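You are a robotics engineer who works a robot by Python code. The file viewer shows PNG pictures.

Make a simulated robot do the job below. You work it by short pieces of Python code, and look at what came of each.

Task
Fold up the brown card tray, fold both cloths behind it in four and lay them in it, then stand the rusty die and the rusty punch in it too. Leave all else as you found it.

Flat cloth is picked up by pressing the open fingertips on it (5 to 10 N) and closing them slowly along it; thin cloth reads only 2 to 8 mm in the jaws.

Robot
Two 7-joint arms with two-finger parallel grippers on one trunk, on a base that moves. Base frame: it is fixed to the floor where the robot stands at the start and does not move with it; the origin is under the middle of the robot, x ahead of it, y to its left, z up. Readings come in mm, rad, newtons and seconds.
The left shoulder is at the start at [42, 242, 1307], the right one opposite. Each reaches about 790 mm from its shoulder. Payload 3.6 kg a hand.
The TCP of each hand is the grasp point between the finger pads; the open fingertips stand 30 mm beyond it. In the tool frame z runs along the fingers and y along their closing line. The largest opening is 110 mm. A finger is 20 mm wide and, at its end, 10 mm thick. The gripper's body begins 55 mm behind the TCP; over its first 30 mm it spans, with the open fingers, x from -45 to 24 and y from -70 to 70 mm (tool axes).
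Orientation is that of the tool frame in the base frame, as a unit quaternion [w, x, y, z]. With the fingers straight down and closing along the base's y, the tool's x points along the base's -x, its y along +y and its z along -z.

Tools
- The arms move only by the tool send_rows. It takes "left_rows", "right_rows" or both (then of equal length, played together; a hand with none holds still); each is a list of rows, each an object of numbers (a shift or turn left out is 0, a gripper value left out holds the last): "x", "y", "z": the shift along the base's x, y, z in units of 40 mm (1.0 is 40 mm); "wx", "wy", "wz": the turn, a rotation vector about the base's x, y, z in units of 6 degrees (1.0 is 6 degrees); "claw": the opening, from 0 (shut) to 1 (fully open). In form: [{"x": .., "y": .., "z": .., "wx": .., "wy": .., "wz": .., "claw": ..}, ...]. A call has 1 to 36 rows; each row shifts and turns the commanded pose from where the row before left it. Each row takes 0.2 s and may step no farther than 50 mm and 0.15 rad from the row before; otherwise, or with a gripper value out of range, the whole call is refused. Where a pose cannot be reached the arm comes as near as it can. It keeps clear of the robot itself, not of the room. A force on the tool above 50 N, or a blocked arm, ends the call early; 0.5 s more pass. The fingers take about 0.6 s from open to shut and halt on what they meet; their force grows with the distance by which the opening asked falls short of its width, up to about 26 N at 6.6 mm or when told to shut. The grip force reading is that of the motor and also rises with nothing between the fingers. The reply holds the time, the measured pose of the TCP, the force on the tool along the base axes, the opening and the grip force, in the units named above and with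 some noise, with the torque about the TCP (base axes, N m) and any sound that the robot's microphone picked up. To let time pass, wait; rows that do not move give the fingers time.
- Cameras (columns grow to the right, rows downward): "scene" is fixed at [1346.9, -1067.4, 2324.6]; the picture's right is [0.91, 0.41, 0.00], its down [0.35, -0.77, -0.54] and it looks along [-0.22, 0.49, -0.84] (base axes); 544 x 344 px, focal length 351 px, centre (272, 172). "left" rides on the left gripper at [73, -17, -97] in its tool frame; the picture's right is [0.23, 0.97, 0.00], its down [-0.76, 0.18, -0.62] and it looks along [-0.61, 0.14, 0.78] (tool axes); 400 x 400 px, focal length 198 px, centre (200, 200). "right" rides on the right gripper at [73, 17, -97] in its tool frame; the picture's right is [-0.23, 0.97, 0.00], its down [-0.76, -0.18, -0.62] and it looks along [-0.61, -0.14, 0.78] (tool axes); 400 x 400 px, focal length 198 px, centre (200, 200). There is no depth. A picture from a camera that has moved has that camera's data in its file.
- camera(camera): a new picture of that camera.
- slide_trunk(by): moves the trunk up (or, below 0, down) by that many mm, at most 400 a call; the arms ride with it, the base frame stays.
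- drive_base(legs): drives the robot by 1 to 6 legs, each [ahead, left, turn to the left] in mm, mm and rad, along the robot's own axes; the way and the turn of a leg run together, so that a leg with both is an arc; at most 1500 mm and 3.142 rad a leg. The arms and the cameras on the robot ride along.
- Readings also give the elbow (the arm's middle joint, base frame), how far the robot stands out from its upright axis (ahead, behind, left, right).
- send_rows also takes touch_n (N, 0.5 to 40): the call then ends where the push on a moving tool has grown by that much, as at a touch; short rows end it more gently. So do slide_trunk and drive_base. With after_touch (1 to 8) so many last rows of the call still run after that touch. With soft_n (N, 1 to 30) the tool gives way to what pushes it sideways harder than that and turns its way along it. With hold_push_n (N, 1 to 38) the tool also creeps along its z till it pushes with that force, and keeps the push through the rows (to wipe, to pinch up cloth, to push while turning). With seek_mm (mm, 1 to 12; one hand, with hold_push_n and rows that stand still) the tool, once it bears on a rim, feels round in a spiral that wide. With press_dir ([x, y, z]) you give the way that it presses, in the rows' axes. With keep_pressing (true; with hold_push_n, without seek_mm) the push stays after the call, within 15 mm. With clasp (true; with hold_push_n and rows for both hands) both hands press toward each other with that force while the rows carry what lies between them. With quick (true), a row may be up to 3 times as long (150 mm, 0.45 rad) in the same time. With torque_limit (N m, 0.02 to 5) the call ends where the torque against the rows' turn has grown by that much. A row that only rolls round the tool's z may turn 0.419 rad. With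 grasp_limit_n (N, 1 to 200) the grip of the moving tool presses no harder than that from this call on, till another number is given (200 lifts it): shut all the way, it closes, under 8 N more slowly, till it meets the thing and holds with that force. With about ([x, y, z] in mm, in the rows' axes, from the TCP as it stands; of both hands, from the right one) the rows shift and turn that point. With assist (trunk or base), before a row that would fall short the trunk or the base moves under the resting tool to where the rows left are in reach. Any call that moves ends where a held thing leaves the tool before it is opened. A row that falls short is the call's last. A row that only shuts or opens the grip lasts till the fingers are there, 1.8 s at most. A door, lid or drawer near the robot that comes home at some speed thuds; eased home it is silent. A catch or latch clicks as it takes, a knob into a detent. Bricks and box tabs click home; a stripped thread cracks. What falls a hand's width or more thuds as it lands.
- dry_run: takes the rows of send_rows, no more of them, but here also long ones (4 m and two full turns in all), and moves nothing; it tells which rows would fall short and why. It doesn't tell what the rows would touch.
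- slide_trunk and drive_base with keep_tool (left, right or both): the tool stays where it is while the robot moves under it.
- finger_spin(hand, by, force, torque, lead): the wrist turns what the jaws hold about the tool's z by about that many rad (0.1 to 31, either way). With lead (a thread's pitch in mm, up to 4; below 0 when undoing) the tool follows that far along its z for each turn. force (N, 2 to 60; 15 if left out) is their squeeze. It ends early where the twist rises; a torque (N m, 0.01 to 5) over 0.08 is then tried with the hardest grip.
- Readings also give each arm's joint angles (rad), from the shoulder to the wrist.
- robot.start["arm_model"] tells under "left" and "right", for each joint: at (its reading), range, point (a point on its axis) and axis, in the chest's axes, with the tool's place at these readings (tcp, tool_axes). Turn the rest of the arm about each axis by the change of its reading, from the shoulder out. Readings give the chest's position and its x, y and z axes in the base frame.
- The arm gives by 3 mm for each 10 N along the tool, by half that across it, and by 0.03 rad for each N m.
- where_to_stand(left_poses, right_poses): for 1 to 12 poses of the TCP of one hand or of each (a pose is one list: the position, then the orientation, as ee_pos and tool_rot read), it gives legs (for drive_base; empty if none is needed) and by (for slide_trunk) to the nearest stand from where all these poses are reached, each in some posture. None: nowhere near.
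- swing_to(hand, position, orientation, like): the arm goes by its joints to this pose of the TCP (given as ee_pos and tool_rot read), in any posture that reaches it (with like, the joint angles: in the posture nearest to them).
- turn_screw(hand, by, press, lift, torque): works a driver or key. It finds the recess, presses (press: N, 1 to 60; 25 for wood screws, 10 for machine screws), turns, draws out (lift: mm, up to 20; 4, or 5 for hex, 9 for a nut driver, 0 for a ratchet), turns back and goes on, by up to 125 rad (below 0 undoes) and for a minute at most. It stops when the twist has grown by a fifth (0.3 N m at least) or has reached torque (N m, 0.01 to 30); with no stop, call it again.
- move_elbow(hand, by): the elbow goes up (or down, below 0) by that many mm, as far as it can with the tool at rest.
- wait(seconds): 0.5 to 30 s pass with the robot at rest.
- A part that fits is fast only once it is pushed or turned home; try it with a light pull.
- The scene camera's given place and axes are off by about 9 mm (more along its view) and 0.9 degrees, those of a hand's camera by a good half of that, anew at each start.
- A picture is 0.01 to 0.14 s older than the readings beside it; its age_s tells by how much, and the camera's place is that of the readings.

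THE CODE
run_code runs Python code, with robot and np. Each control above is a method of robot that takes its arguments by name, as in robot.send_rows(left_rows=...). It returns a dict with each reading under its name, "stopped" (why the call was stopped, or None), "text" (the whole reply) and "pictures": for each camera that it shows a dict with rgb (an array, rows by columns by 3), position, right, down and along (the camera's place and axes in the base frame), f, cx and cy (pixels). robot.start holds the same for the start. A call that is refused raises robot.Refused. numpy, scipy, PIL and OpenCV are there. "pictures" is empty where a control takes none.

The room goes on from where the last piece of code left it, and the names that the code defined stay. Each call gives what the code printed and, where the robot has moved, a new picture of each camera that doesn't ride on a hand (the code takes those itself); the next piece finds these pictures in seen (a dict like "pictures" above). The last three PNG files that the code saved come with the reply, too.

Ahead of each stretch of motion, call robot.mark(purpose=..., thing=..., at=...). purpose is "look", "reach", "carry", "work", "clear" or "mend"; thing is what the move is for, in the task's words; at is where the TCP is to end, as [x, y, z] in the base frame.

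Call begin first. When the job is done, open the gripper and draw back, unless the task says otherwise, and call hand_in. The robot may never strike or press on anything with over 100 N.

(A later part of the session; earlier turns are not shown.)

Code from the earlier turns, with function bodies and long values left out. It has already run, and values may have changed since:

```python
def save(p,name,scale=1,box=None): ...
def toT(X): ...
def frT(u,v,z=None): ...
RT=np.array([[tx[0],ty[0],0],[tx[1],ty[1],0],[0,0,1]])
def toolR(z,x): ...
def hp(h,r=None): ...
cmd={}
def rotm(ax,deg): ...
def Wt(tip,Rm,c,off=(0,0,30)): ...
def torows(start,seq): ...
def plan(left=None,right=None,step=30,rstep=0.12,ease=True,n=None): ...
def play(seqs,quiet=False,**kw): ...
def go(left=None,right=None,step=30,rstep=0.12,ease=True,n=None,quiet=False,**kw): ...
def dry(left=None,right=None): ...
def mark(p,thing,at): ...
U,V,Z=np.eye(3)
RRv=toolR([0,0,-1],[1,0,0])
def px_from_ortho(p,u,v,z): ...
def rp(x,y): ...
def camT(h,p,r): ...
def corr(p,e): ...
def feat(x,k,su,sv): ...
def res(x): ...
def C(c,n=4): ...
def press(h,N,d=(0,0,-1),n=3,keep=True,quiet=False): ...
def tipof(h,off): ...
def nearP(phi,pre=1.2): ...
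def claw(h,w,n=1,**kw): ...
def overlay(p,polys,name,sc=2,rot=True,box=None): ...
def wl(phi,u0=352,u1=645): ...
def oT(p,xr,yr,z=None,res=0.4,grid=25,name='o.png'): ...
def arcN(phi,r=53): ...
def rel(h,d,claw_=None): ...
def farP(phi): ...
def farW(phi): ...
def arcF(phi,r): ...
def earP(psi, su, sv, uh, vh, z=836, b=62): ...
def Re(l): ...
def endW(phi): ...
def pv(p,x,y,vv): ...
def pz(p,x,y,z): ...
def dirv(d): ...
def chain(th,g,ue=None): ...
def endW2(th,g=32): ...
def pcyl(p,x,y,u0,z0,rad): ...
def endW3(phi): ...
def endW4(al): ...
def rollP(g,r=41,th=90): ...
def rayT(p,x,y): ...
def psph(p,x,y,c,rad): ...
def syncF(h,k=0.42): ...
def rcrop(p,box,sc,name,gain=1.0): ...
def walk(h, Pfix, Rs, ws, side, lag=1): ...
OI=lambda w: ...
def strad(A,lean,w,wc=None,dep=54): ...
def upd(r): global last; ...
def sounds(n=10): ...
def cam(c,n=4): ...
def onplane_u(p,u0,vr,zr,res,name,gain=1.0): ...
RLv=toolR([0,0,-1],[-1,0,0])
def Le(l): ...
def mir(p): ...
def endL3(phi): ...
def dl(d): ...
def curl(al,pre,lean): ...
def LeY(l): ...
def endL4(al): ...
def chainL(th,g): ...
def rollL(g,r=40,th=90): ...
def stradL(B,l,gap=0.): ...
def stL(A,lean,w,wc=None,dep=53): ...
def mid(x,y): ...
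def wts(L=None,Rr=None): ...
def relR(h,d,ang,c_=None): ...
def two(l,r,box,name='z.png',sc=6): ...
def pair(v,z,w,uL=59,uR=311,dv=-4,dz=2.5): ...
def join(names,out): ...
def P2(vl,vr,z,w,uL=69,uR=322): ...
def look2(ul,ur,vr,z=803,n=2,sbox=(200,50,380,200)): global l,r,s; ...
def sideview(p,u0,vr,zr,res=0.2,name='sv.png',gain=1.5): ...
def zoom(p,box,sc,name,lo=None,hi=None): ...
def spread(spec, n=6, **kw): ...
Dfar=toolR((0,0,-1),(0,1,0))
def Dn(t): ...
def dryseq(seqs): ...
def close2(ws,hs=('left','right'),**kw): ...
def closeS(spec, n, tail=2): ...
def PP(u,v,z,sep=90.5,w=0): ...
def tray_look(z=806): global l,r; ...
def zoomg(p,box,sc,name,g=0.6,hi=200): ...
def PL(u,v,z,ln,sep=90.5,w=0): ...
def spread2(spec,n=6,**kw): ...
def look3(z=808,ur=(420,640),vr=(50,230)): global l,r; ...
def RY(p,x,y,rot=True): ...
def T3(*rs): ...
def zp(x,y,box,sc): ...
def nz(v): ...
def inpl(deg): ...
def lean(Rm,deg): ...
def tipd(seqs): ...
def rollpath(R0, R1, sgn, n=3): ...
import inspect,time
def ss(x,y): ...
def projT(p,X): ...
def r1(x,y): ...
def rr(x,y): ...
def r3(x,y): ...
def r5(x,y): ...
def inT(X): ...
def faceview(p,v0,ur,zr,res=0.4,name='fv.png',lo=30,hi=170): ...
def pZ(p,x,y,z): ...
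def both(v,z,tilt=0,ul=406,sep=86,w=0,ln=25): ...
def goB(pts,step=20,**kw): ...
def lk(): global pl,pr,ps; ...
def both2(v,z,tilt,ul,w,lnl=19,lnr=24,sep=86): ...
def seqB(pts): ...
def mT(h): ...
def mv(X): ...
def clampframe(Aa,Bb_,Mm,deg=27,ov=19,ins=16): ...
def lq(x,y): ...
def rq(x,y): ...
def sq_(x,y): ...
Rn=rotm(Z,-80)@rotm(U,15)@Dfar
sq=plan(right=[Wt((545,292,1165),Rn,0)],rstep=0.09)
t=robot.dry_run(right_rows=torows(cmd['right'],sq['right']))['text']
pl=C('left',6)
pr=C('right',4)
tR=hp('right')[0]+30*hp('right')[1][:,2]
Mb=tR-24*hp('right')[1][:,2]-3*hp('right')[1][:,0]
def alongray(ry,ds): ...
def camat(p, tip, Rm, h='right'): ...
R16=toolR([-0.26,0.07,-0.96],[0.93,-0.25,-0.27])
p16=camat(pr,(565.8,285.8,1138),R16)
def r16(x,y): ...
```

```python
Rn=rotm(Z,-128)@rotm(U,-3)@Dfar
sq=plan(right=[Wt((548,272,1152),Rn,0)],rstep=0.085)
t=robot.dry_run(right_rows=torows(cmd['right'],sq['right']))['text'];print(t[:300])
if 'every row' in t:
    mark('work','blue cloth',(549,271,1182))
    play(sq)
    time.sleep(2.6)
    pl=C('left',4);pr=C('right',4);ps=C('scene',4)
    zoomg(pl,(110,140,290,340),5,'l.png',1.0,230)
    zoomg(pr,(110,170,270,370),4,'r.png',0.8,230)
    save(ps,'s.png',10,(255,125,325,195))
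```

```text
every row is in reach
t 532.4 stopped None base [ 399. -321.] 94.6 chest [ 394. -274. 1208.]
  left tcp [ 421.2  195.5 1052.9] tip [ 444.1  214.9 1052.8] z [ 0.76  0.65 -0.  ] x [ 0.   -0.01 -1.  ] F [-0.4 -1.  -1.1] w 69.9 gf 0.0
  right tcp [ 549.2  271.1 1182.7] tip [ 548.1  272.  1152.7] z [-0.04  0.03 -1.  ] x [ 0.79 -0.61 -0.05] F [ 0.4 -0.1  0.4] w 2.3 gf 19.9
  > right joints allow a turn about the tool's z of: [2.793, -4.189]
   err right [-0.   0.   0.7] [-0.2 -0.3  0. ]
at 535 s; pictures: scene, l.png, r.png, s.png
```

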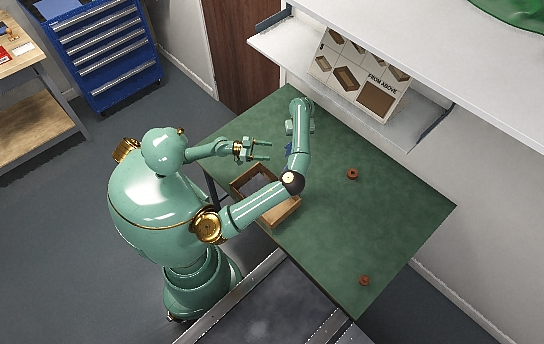

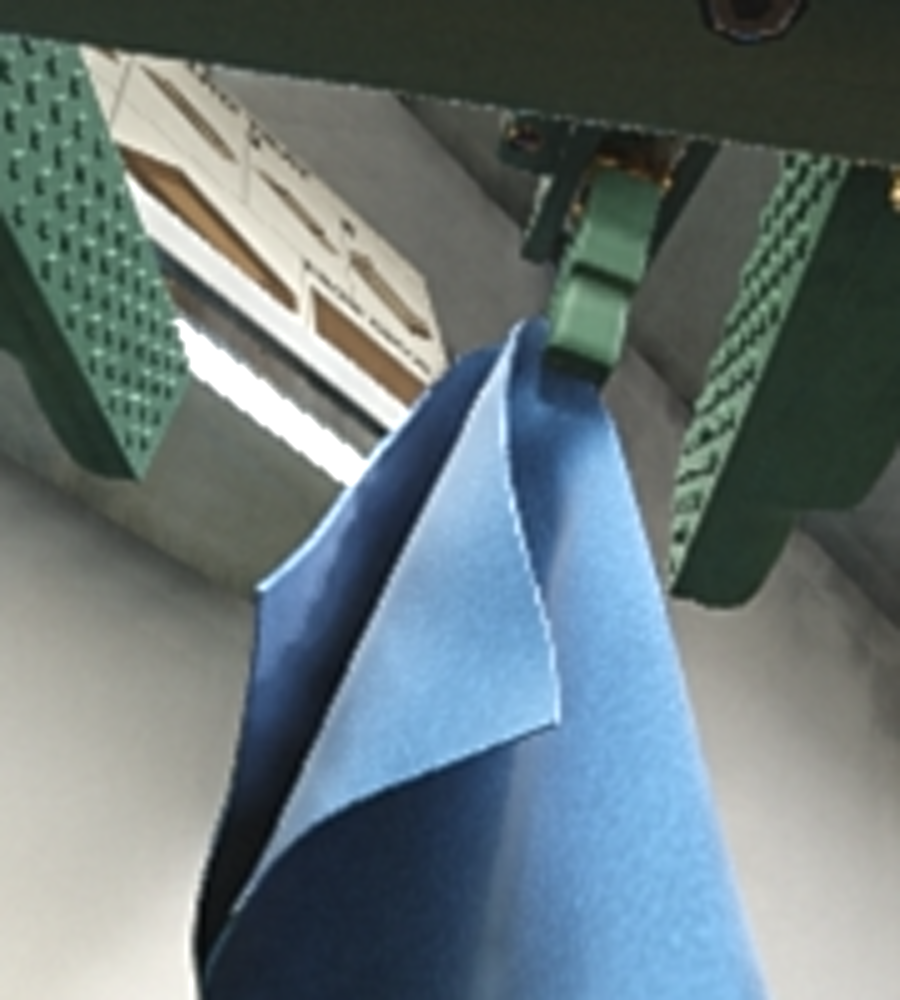

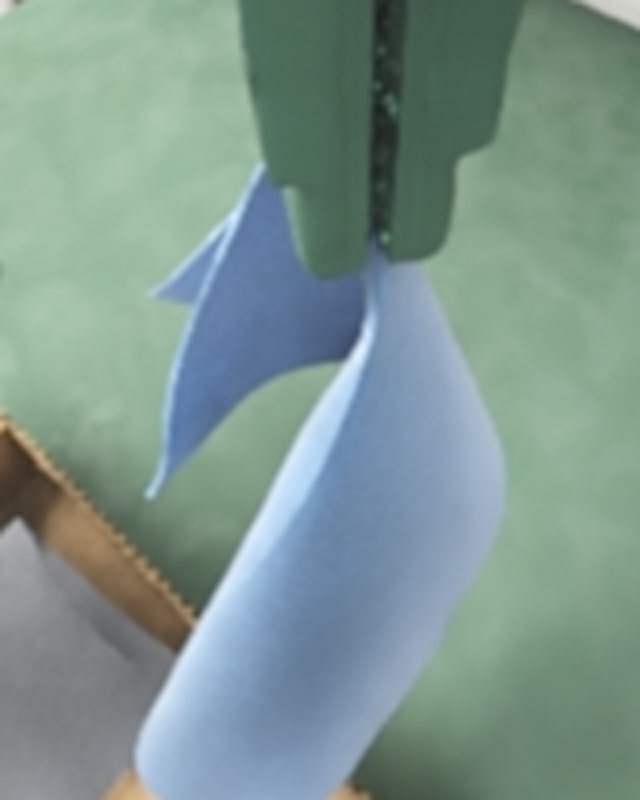

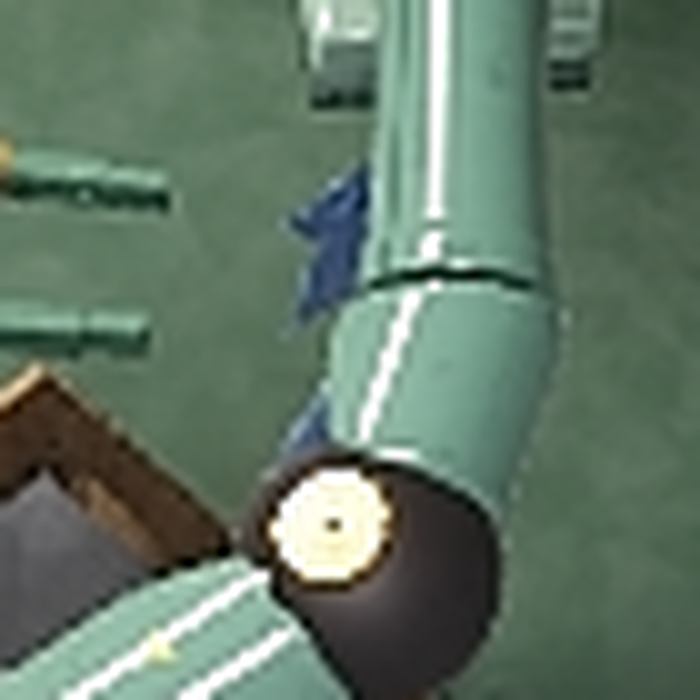

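```python
print('A',T3(lq(257,588),rq(150,295)),T3(lq(257,588),sq_(288,220)))
print('B',T3(lq(560,722),rq(148,498)),T3(lq(560,722),sq_(293,325)))
def edgetri(Lpts,Rpts,fl,fr,n=60):
    # match each left-picture point with the best point of the right picture's polyline
    Rp=np.array(Rpts,float);s_=np.r_[0,np.cumsum(np.linalg.norm(np.diff(Rp,axis=0),axis=1))]
    cand=np.c_[np.interp(np.linspace(0,s_[-1],n),s_,Rp[:,0]),np.interp(np.linspace(0,s_[-1],n),s_,Rp[:,1])]
    for q in Lpts:
        res=[T3(fl(*q),fr(*c)) for c in cand];i=int(np.argmin([abs(r_[1][0]-2.5) for r_ in res]));print(q,cand[i].round(0),res[i])
print('B long');edgetri([(470,757),(380,795),(300,840),(260,885)],[(148,498),(200,447),(250,395),(290,370),(345,360)],lq,rq)
print('B top');edgetri([(550,640),(520,520),(505,420)],[(148,498),(168,400),(205,280),(262,165)],lq,rq)
print('A long',T3(lq(254,660),rq(190,303)))
pl2=C('left',3);zoomg(pl2,(110,140,290,340),5,'l.png',1.0,230)
```

```text
A (array([ 464.4,  266.9, 1049.8]), array([3.7, 3.7])) (array([ 465.5,  272.7, 1053.2]), array([1.1, 1.1]))
B (array([ 507.3,  228.7, 1043.3]), array([3.7, 3.7])) (array([ 507.7,  234.9, 1046.5]), array([1.4, 1.4]))
B long
(470, 757) [208. 439.] (array([ 507.4,  249.3, 1037.7]), array([2.4, 2.4]))
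(380, 795) [249. 396.] (array([ 504.9,  267.2, 1029.7]), array([2.4, 2.4]))
(300, 840) [291. 370.] (array([ 505.3,  285. , 1020.3]), array([3.4, 3.4]))
(260, 885) [291. 370.] (array([ 501.8,  287.7, 1011.3]), array([3.8, 3.8]))
B top
(550, 640) [166. 410.] (array([ 506.4,  240.8, 1061.7]), array([2.6, 2.6]))
(520, 520) [192. 324.] (array([ 507.9,  255.5, 1090.1]), array([2.4, 2.4]))
(505, 420) [206. 278.] (array([ 509. ,  262.1, 1113.6]), array([2.6, 2.6]))
A long (array([ 473.1,  274.5, 1041.8]), array([2.7, 2.7]))
at 535 s; pictures: l.png
```

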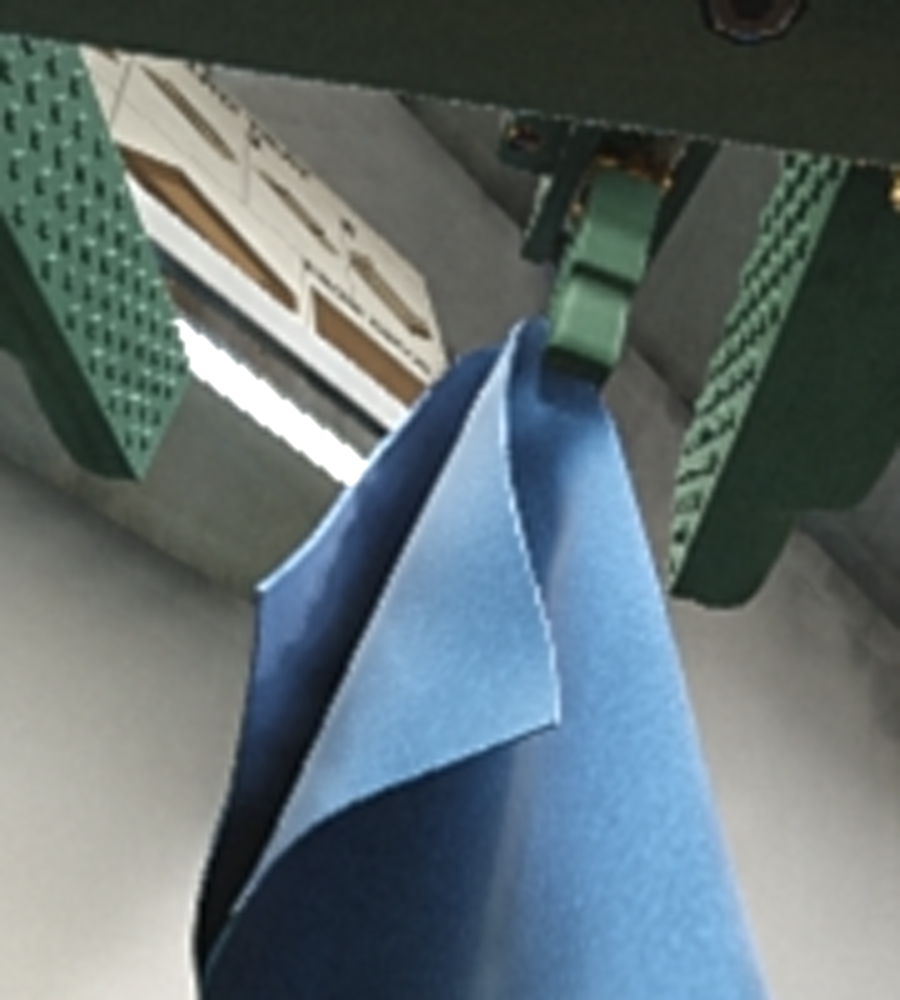

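```python
p_,R_,c_=cmd['left'];tip_=p_+30*R_[:,2]
tgt=tip_+74*R_[:,2]+np.array([0,0,0.5])
mark('reach','blue cloth',tgt-30*R_[:,2])
s=plan(left=[Wt(tip_+25*R_[:,2],R_,80),Wt(tgt,R_,78)],n=5)
p2,R2_,_=s['left'][-1]
s['left']+=[(p2+np.array([0,0,-0.03*(i+1)]),R2_,float(w)) for i,w in enumerate([62,46,32,20,10,0,0])]
play(s,grasp_limit_n=14)
pl=C('left',6);pr=C('right',4)
zoomg(pl,(130,140,270,330),5,'l.png',0.8,230)
zoomg(pr,(90,150,230,310),6,'r.png',0.8,230)
```

```text
t 540.8 stopped None base [ 399. -321.] 94.6 chest [ 394. -274. 1208.]
  left tcp [ 477.6  242.9 1053.8] tip [ 500.5  262.3 1053.7] z [ 0.76  0.65 -0.  ] x [ 0.01 -0.01 -1.  ] F [-0.2 -0.7 -1.3] w 2.9 gf 13.2
  right tcp [ 549.6  271.2 1182.3] tip [ 548.5  272.1 1152.3] z [-0.04  0.03 -1.  ] x [ 0.79 -0.61 -0.05] F [ 0.1 -0.2 -0.3] w 2.3 gf 19.3
  > left joints allow a turn about the tool's z of: [6.283, -0.524]
   err left [ 0.2 -0.8  0.9] [-0.2 -0.   0.1]
at 541 s; pictures: scene, l.png, r.png
```

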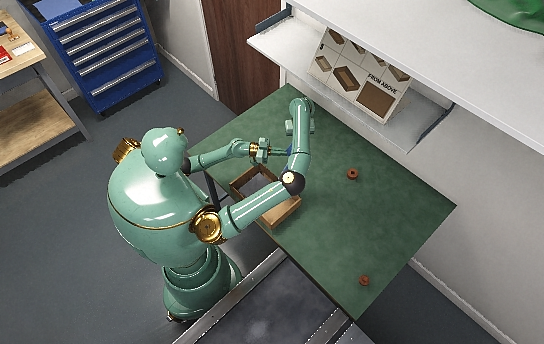

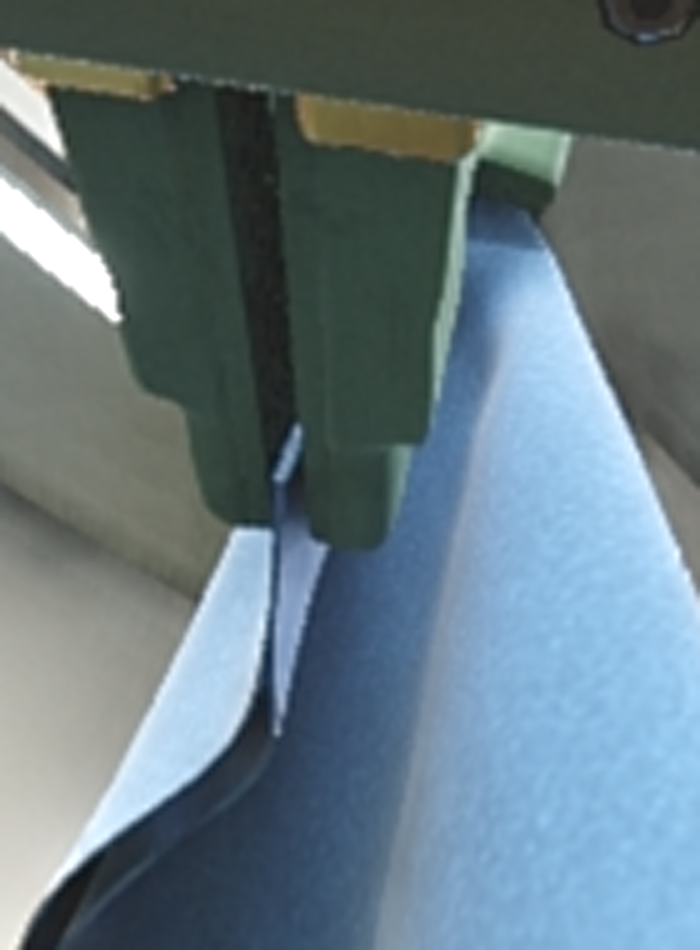

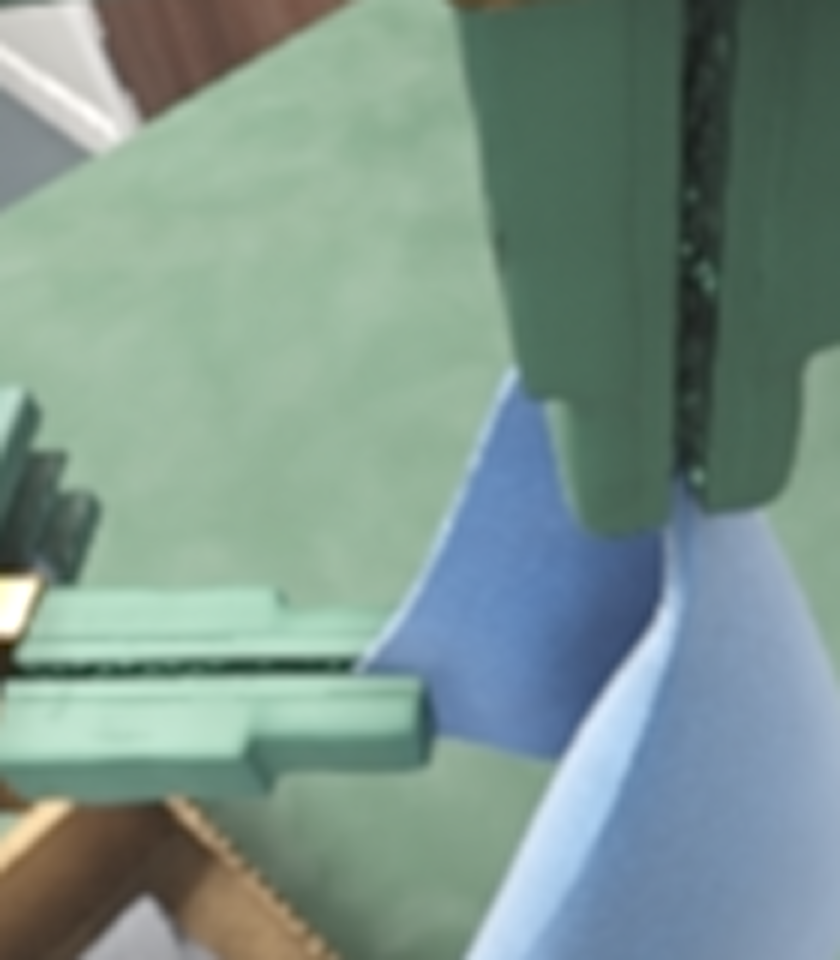

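```python
pl=C('left',10)
zoomg(pl,(165,205,215,295),11,'l.png',0.7,200)
pL,RL_=hp('left');tipL=pL+30*RL_[:,2]
def inplane(p,x,y,yy=0):
    o,d=RY(p,x,y);o=RL_.T@(toT(o)-tipL);d=RL_.T@(RT.T@d);return (o+d*(yy-o[1])/d[1]).round(1)
def atx(p,x,y,xx):
    o,d=RY(p,x,y);o=RL_.T@(toT(o)-tipL);d=RL_.T@(RT.T@d);return (o+d*(xx-o[0])/d[0]).round(1)
for xx in (0,5,10,15,20): print('corner',atx(pl,185,236.4,xx))
print('entry seen from right',inplane(pr,90+358/6,150+668/6),'tip corner',inplane(pr,90+425/6,150+680/6,-1.5),inplane(pr,90+425/6,150+680/6,1.5))
print([(400-projT(pl,tipL+RL_@np.array(q))).round(1) for q in ([10,1.5,0],[10,-1.5,0],[10,0,-15],[10,0,-25],[0,0,-15],[-10,0,-11])])
print(RL_.round(2))
```

```text
corner [0.  4.9 0.5]
corner [ 5.   2.9 -9.4]
corner [ 10.    0.8 -19.3]
corner [ 15.   -1.2 -29.3]
corner [ 20.   -3.3 -39.2]
entry seen from right [  4.7   0.  -16.5] tip corner [ 7.6 -1.5 -3.9] [14.3  1.5 -5.2]
[array([185.9, 250.5]), array([190.4, 251.5]), array([186.8, 240.2]), array([185.8, 231.7]), array([191.1, 225.9]), array([195. , 216.4])]
[[ 0.01 -0.65  0.76]
 [-0.01  0.76  0.65]
 [-1.   -0.01 -0.  ]]
at 541 s; pictures: l.png
```

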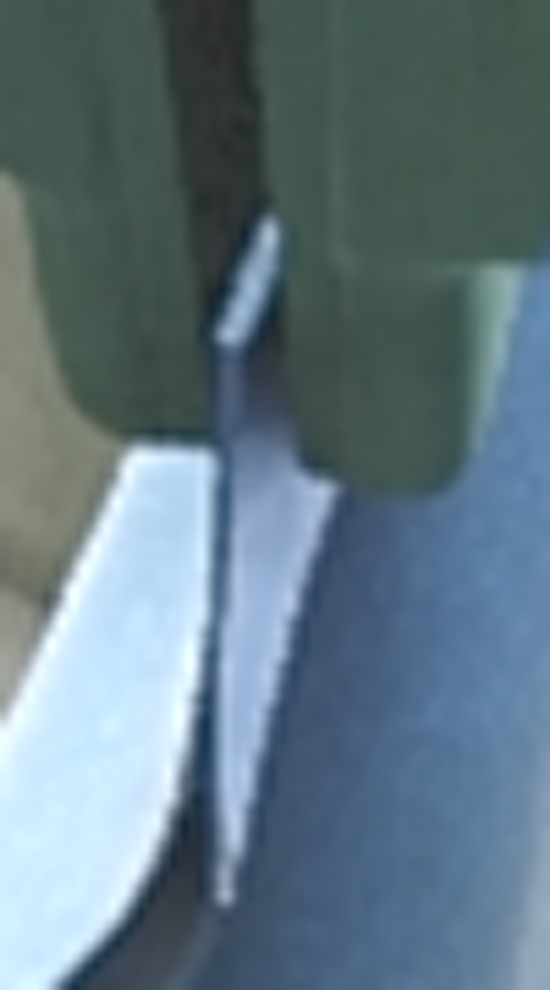

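```python
def bb(v,z,tilt=0,ul=394,sep=112,w=0,lnl=25,lnr=36):
    T=rotm(U,tilt)
    return Wt((ul,v+1,z),T@lean(RLv,-lnl),w),Wt((ul+sep,v,z),T@lean(RRv,lnr),w)
wl,wr=bb(270,1125,8,sep=111)
sq=plan(left=[wl],right=[wr],rstep=0.1,step=20)
print(len(sq['left']),tipd(sq))
t=robot.dry_run(left_rows=torows(cmd['left'],sq['left']),right_rows=torows(cmd['right'],sq['right']))['text'];print(t[:400])
if 'every row' in t:
    mark('carry','blue cloth',wl[0])
    play(sq)
    time.sleep(2.0)
    pr=C('right',5);pl=C('left',5);ps=C('scene',6)
    zoomg(pr,(100,150,300,400),4,'r.png',0.9,230)
    zoomg(pl,(100,150,300,400),4,'l.png',0.9,240)
    join(['l.png','r.png'],'lr.png')
    faceview(ps,270,(340,560),(830,1170),hi=220)
    save(ps,'s.png',10,(245,115,325,205))
    import os;os.remove('l.png');os.remove('r.png')
```

```text
15 [108, 104, 100, 96, 93, 91, 90, 90, 91, 92, 95, 99, 104, 108, 111]
every row is in reach
t 544.4 stopped None base [ 399. -321.] 94.6 chest [ 394. -274. 1208.]
  left tcp [ 381.2  266.7 1152.4] tip [ 393.8  270.5 1125.4] z [ 0.42  0.13 -0.9 ] x [-0.91  0.05 -0.42] F [-0.  -0.4 -0.1] w 2.9 gf 13.0
  right tcp [ 523.9  266.4 1150.2] tip [ 506.3  269.6 1126.1] z [-0.59  0.11 -0.8 ] x [ 0.81  0.08 -0.58] F [-0.2  0.4  0.3] w 2.3 gf 19.7
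  > left joints allow a turn about the tool's z of: [4.887, -1.396]
  > right joints allow a turn about the tool's z of: [3.84, -3.316]
   err left [-0.2 -0.5  0.5] [-0.1  0.1  0.3]
   err right [ 1.3 -0.3  1.2] [-0.3 -0.1  0. ]
at 545 s; pictures: scene, lr.png, fv.png, s.png
```

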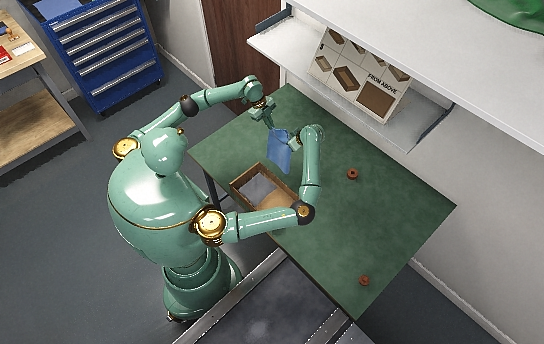

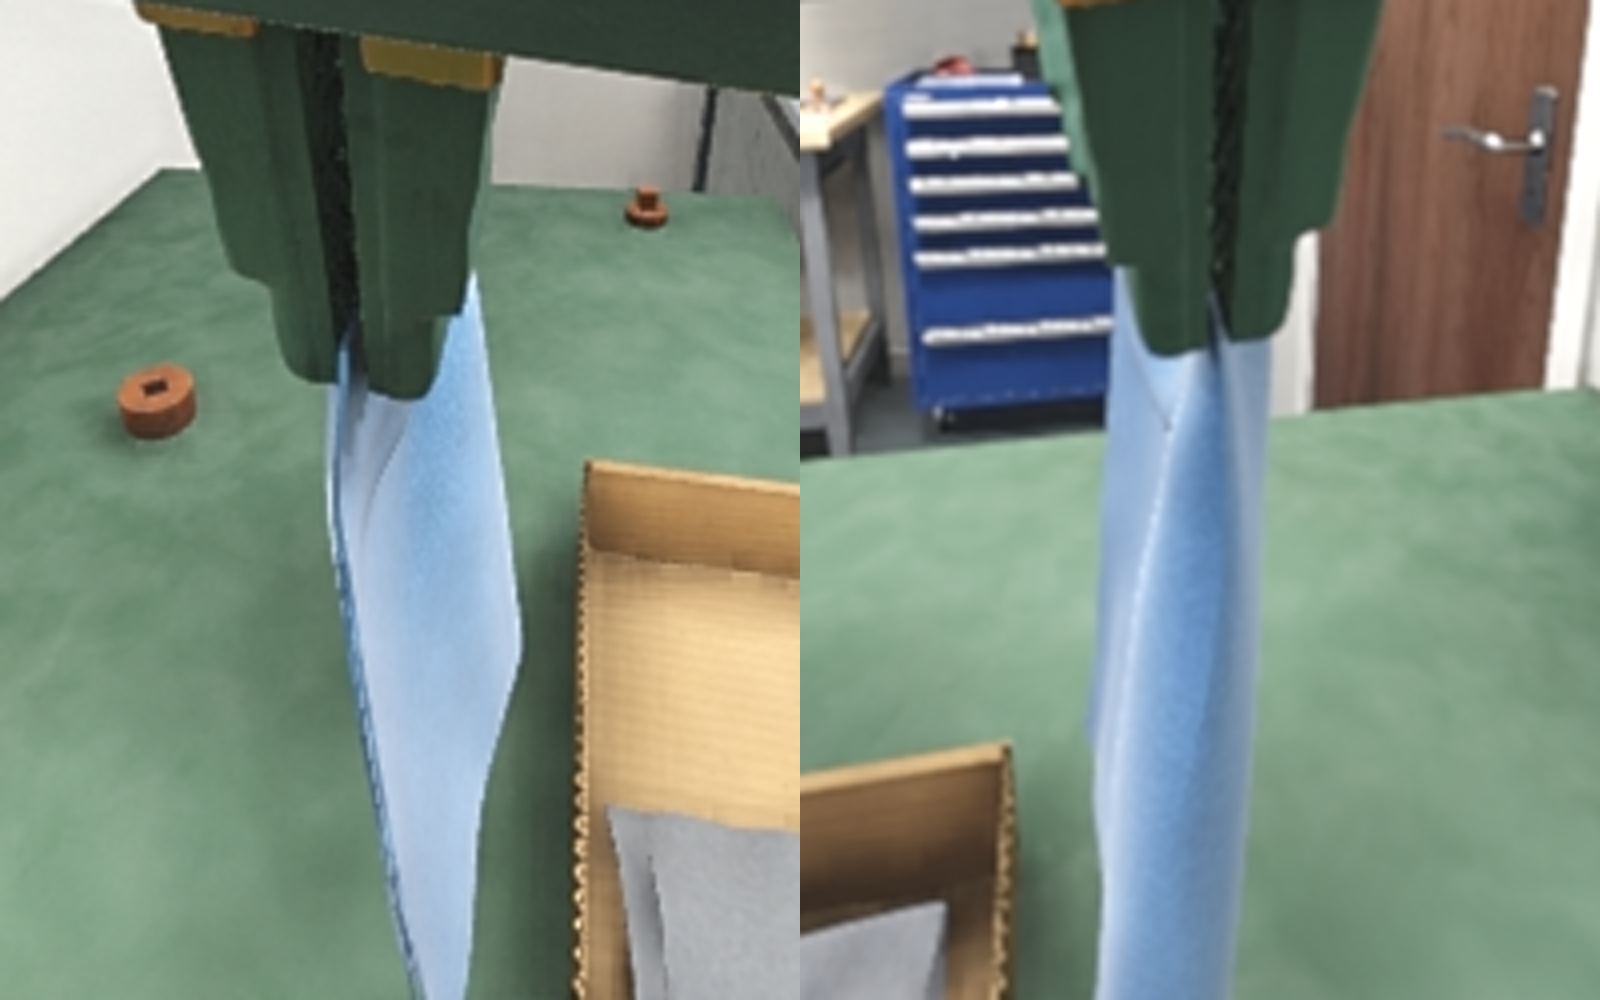

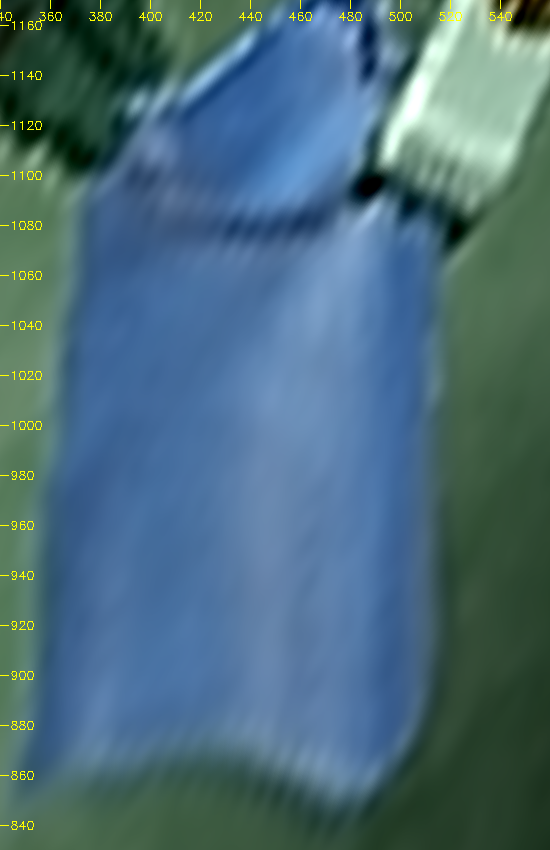

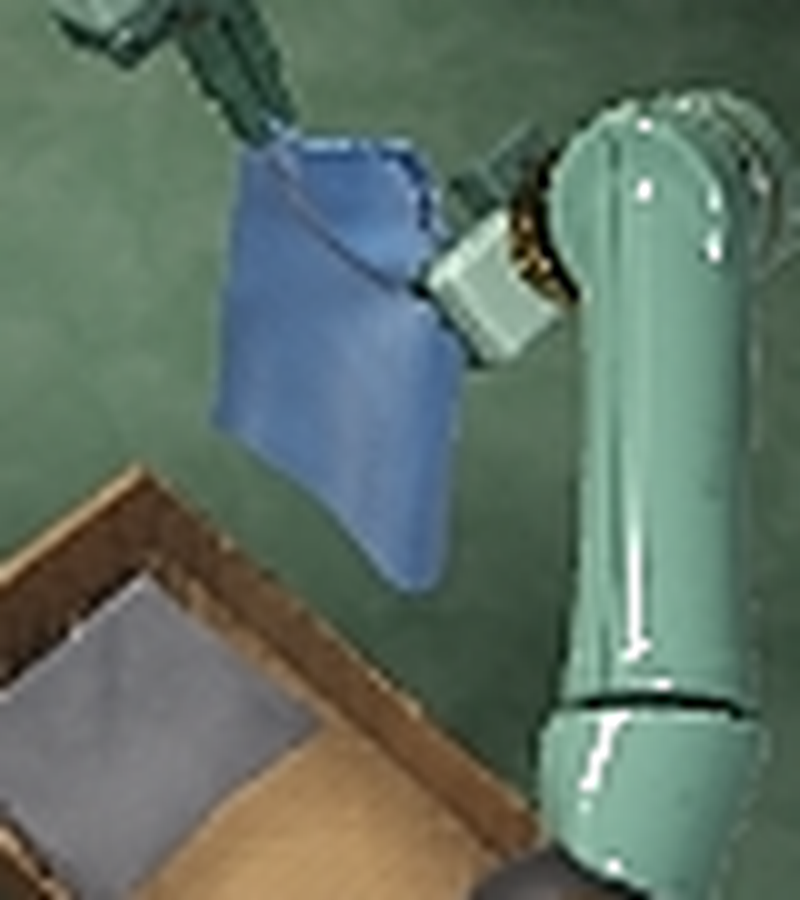

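```python
def bb(v,z,tilt=0,ul=396,sep=120,w=0,lnl=25,lnr=36,dz=4):
    T=rotm(U,tilt)
    return Wt((ul,v+1,z+dz),T@lean(RLv,-lnl),w),Wt((ul+sep,v,z-dz),T@lean(RRv,lnr),w)
def planb(pts,step=18,**kw):
    q=[bb(*p) for p in pts];return plan(left=[x[0] for x in q],right=[x[1] for x in q],step=step,**kw)
sq=planb([(225,1128,8,398,117,0,25,36,0),(196,1112,8,400,120,0,25,36,2),(197,1076,8,400),(183,1058,7,400),(156,1040,6,399),(122,1016,3,398),(76,998,0,398)],step=16)
t=robot.dry_run(left_rows=torows(cmd['left'],sq['left']),right_rows=torows(cmd['right'],sq['right']))['text'];print(len(sq['left']),t[:400])
if 'every row' in t:
    mark('carry','blue cloth',(385,77,1029))
    play(sq)
    lk()
    save(ps,'s.png',10,(220,150,300,225))
```

```text
18 every row is in reach
t 549.0 stopped None base [ 399. -321.] 94.6 chest [ 394. -274. 1207.]
  left tcp [ 385.8   75.5 1030.1] tip [ 398.5   75.6 1002.9] z [ 0.42  0.   -0.91] x [-0.91  0.   -0.42] F [ 0.8 -0.7  0. ] w 2.9 gf 13.1
  right tcp [ 536.5   76.2 1019.3] tip [519.   76.1 995. ] z [-0.59 -0.   -0.81] x [ 0.81  0.   -0.59] F [-0.8  0.4  0.2] w 2.3 gf 20.0
  > left joints allow a turn about the tool's z of: [5.585, -0.873]
  > right joints allow a turn about the tool's z of: [3.316, -2.967]
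   err left [ 0.5 -1.5  0.9] [ 0.3 -0.  -0.1]
   err right [0.9 0.2 1. ] [-0.  -0.2  0.3]
at 549 s; pictures: scene, lr.png, s.png
```

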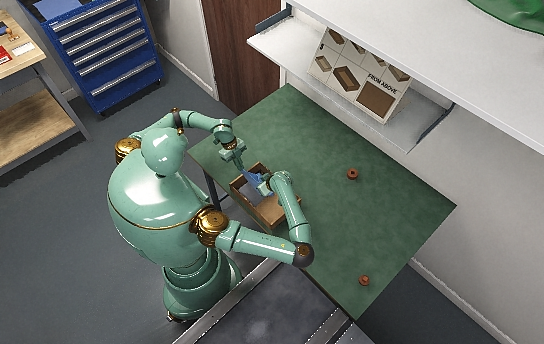

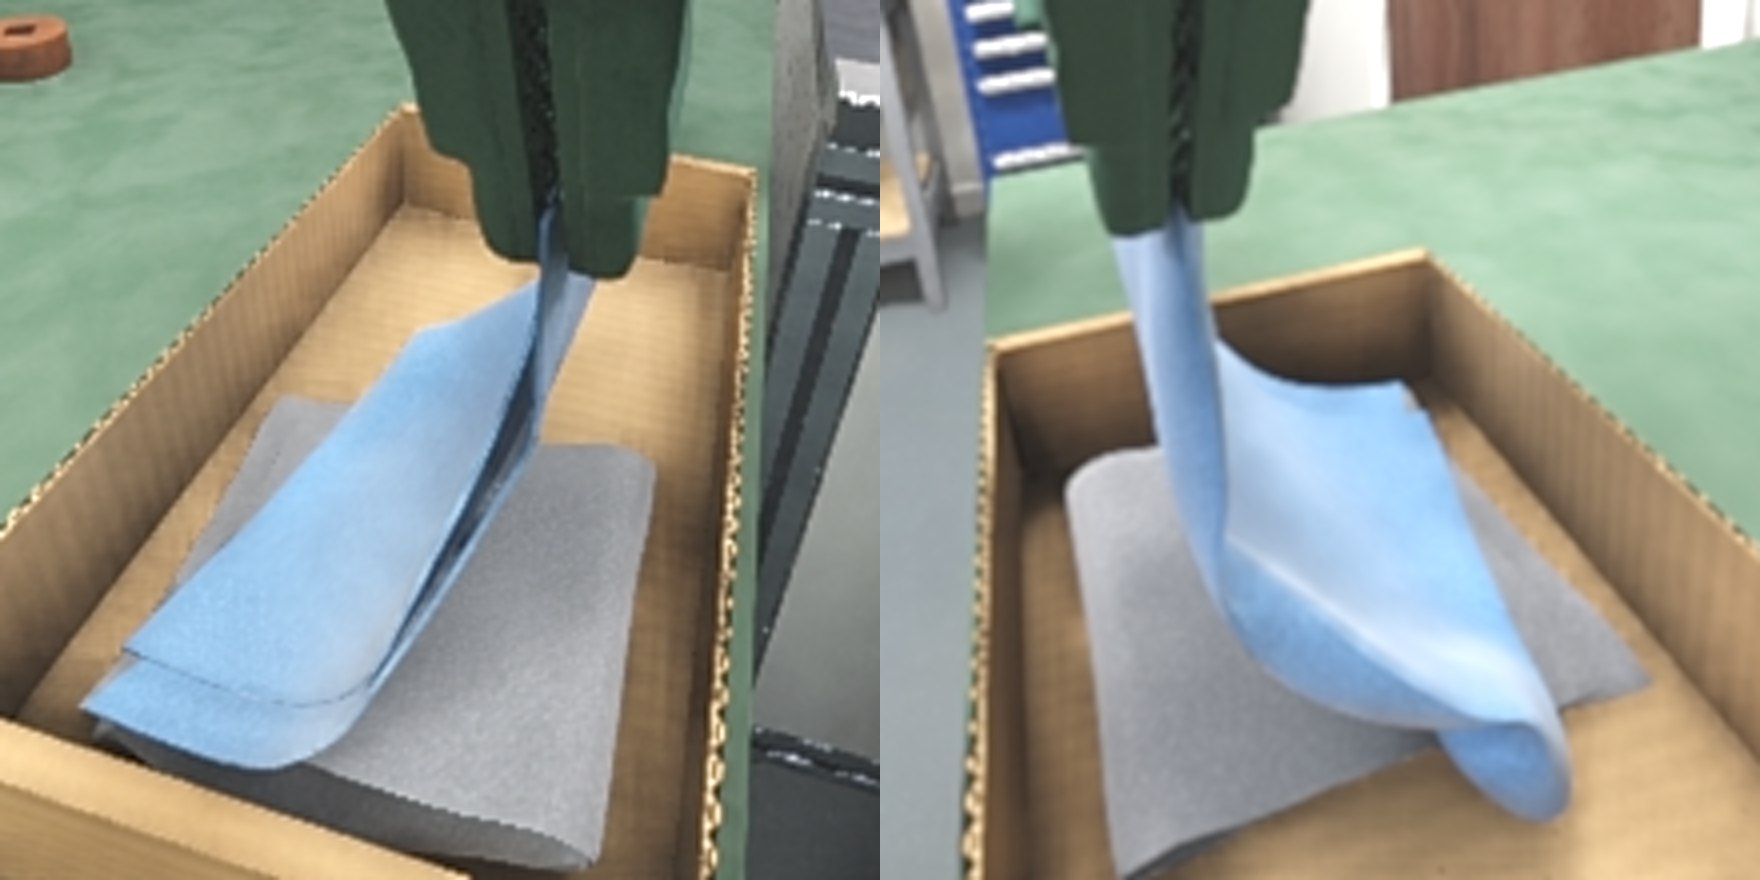

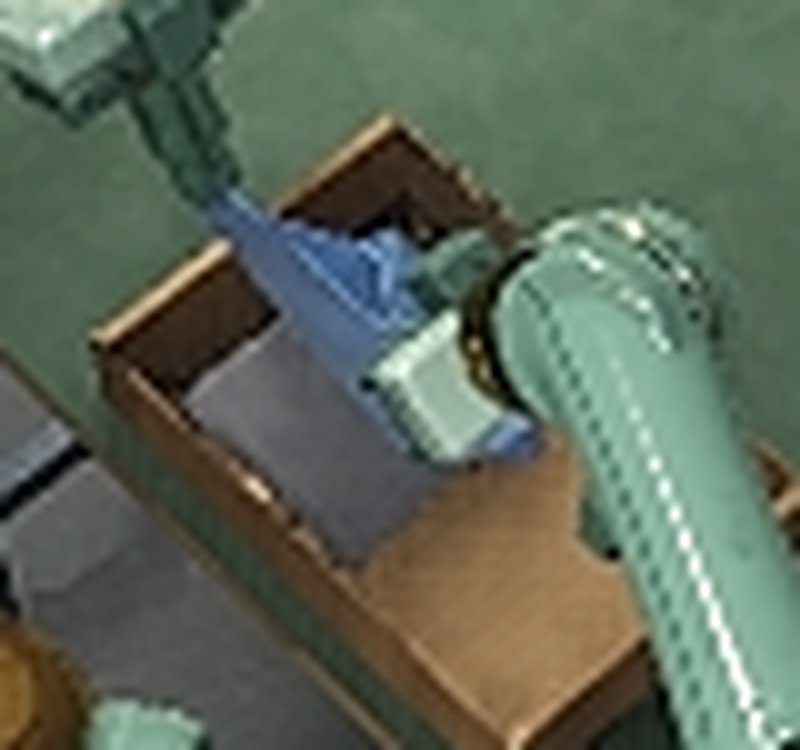

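```python
def L4(x,y): return RY(pl,50+x/4,180+y/4)
def R4(x,y): return RY(pr,130+(x-880)/4,180+y/4)
print('lower',T3(L4(80,708),R4(1400,381)),'upper',T3(L4(122,648),R4(1422,410)))
print('tube top end',T3(L4(415,332),R4(1545,705)),T3(L4(415,332),R4(1560,740)))
print('tube bottom',pZ(pr,130+(1535-880)/4,180+820/4,806),pZ(pr,130+(1570-880)/4,180+790/4,815))
print('kink',T3(L4(535,285),R4(1225,570)))
zoomg(pr,(180,250,340,400),6,'r.png',1.0,240)
```

```text
lower (array([378. , 187.8, 827.5]), array([6.2, 6.2])) upper (array([394.1, 189. , 825.1]), array([6.2, 6.2]))
tube top end (array([515.9, 154.4, 842.7]), array([3.9, 3.9])) (array([520.5, 155.8, 837.5]), array([4.7, 4.7]))
tube bottom [518.1 146.5 806. ] [519.4 155.3 815. ]
kink (array([500.4,  92.6, 894.4]), array([13., 13.]))
at 549 s; pictures: r.png
```

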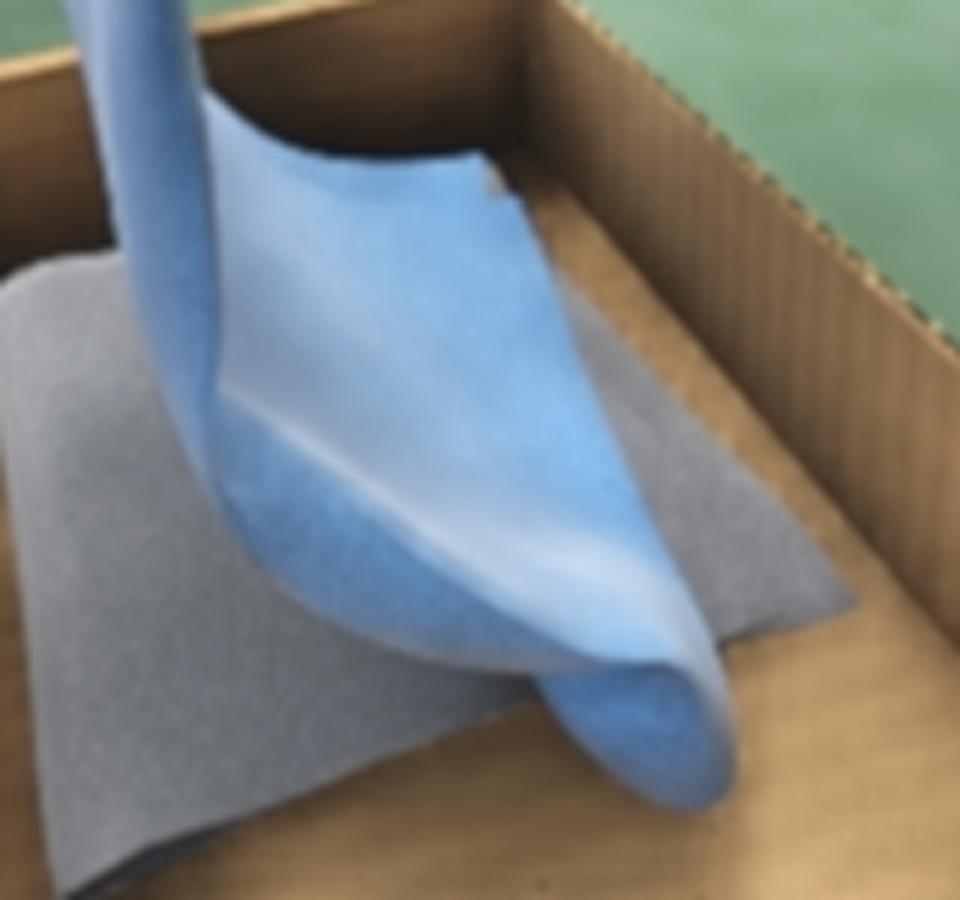

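```python
def bb(v,z,tilt=0,ul=396,sep=120,w=0,lnl=25,lnr=36,dz=4,dv=0):
    T=rotm(Z,np.degrees(np.arctan2(2*dv,sep)))@rotm(U,tilt)
    return Wt((ul,v+1-dv,z+dz),T@lean(RLv,-lnl),w),Wt((ul+sep,v+dv,z-dz),T@lean(RRv,lnr),w)
P=lambda v,z,t,dz,dv,ul=399,sep=117:(v,z,t,ul,sep,0,25,36,dz,dv)
sq=planb([P(118,1030,3,4,0,sep=119),P(165,1068,6,4,3,sep=119),P(198,1080,8,5,7,402),P(202,1066,8,6,9,403),P(196,1050,8,6,9,403),P(172,1038,6,6,9,402),P(132,1020,3,6,8,401),P(82,1001,0,6,7,400)],step=15)
t=robot.dry_run(left_rows=torows(cmd['left'],sq['left']),right_rows=torows(cmd['right'],sq['right']))['text'];print(len(sq['left']),tipd(sq),t[:400])
if 'every row' in t:
    mark('mend','blue cloth',(387,76,1034))
    play(sq)
    lk()
    save(ps,'s.png',10,(220,150,300,225))
```

```text
23 [120, 120, 120, 119, 119, 119, 119, 119, 119, 119, 118, 118, 119, 119, 119, 119, 119, 119, 119, 119, 118, 118, 118] every row is in reach
t 554.2 stopped None base [ 399. -321.] 94.6 chest [ 395. -274. 1209.]
  left tcp [ 387.4   73.4 1035. ] tip [ 399.9   74.9 1007.8] z [ 0.42  0.05 -0.91] x [-0.9  -0.11 -0.42] F [ 0.1 -0.3  0.3] w 2.9 gf 13.2
  right tcp [ 535.5   90.2 1020.5] tip [518.   88.2 996.2] z [-0.58 -0.07 -0.81] x [ 0.8   0.1  -0.59] F [-0.1  0.4  0.3] w 2.3 gf 20.2
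  > left joints allow a turn about the tool's z of: [5.76, -0.698]
  > right joints allow a turn about the tool's z of: [3.491, -3.491]
   err left [ 0.  -1.1  0.8] [-0.   0.2  0.1]
   err right [ 1.  -0.8  1.2] [ 0.  -0.1  0. ]
at 554 s; pictures: scene, lr.png, s.png
```

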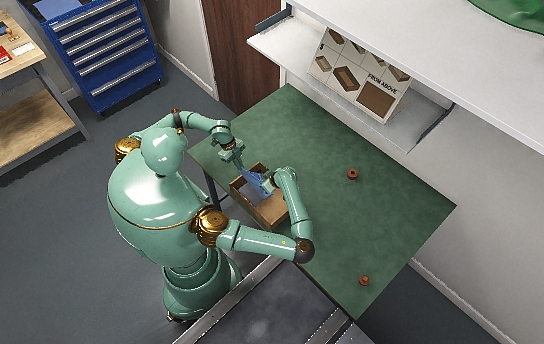

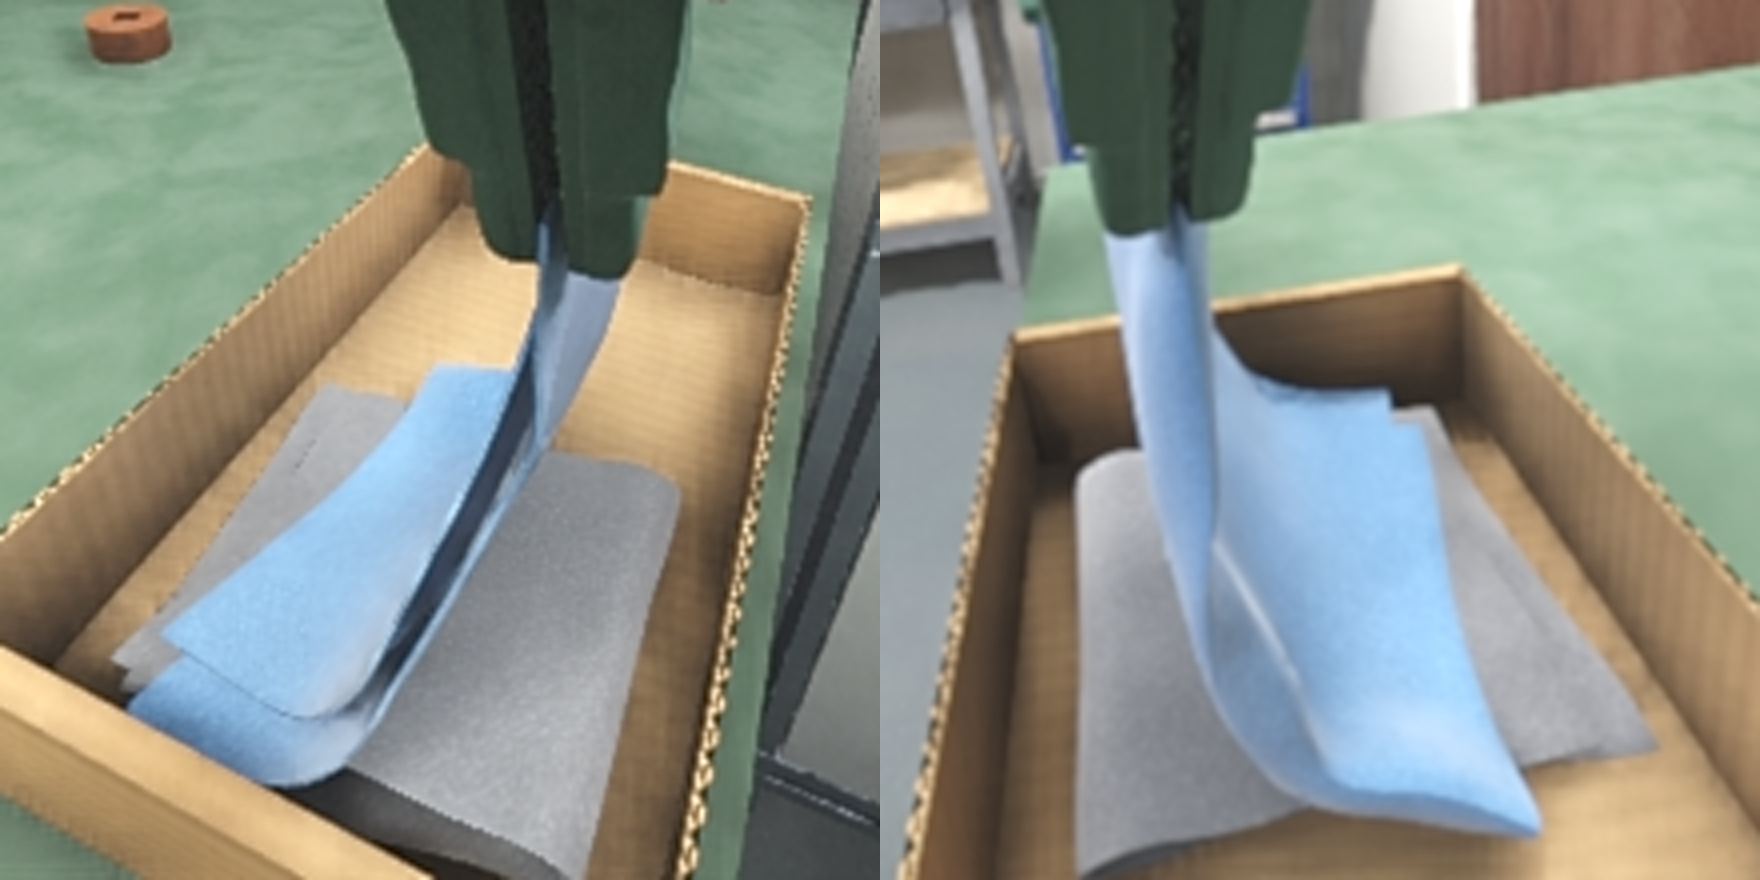

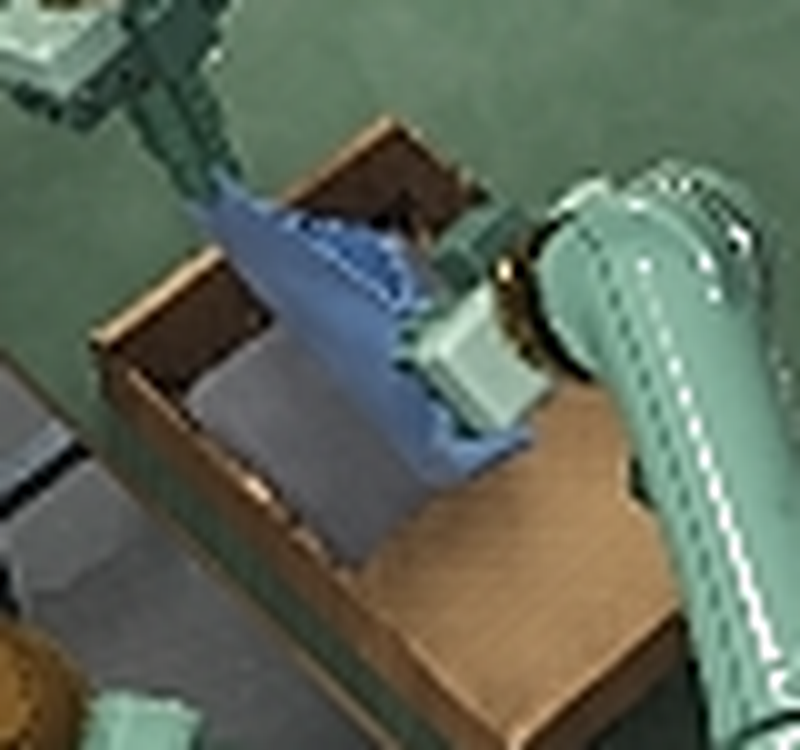

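```python
print('lower',T3(L4(125,710),R4(1390,390)),'upper',T3(L4(160,637),R4(1422,424)))
print('tube end',T3(L4(436,366),R4(1541,834)),pZ(pr,130+(1541-880)/4,180+836/4,808))
print('grey tube corner',T3(L4(112,660),R4(1436,407)),'grey open',T3(L4(322,385),R4(1658,748)))
print('tail edge mid',T3(L4(365,458),R4(1462,650)))
```

```text
lower (array([370.4, 175.8, 828.4]), array([4.7, 4.7])) upper (array([388.8, 182.3, 825.9]), array([5.1, 5.1]))
tube end (array([516.8, 161. , 819.4]), array([6., 6.])) [512.9 158.  808. ]
grey tube corner (array([379.6, 191.2, 824.6]), array([4.7, 4.7])) grey open (array([496.8, 204.6, 808. ]), array([6.6, 6.6]))
tail edge mid (array([468.9, 163.9, 816.2]), array([6.9, 6.9]))
at 554 s; pictures: none, as the robot has not moved
```

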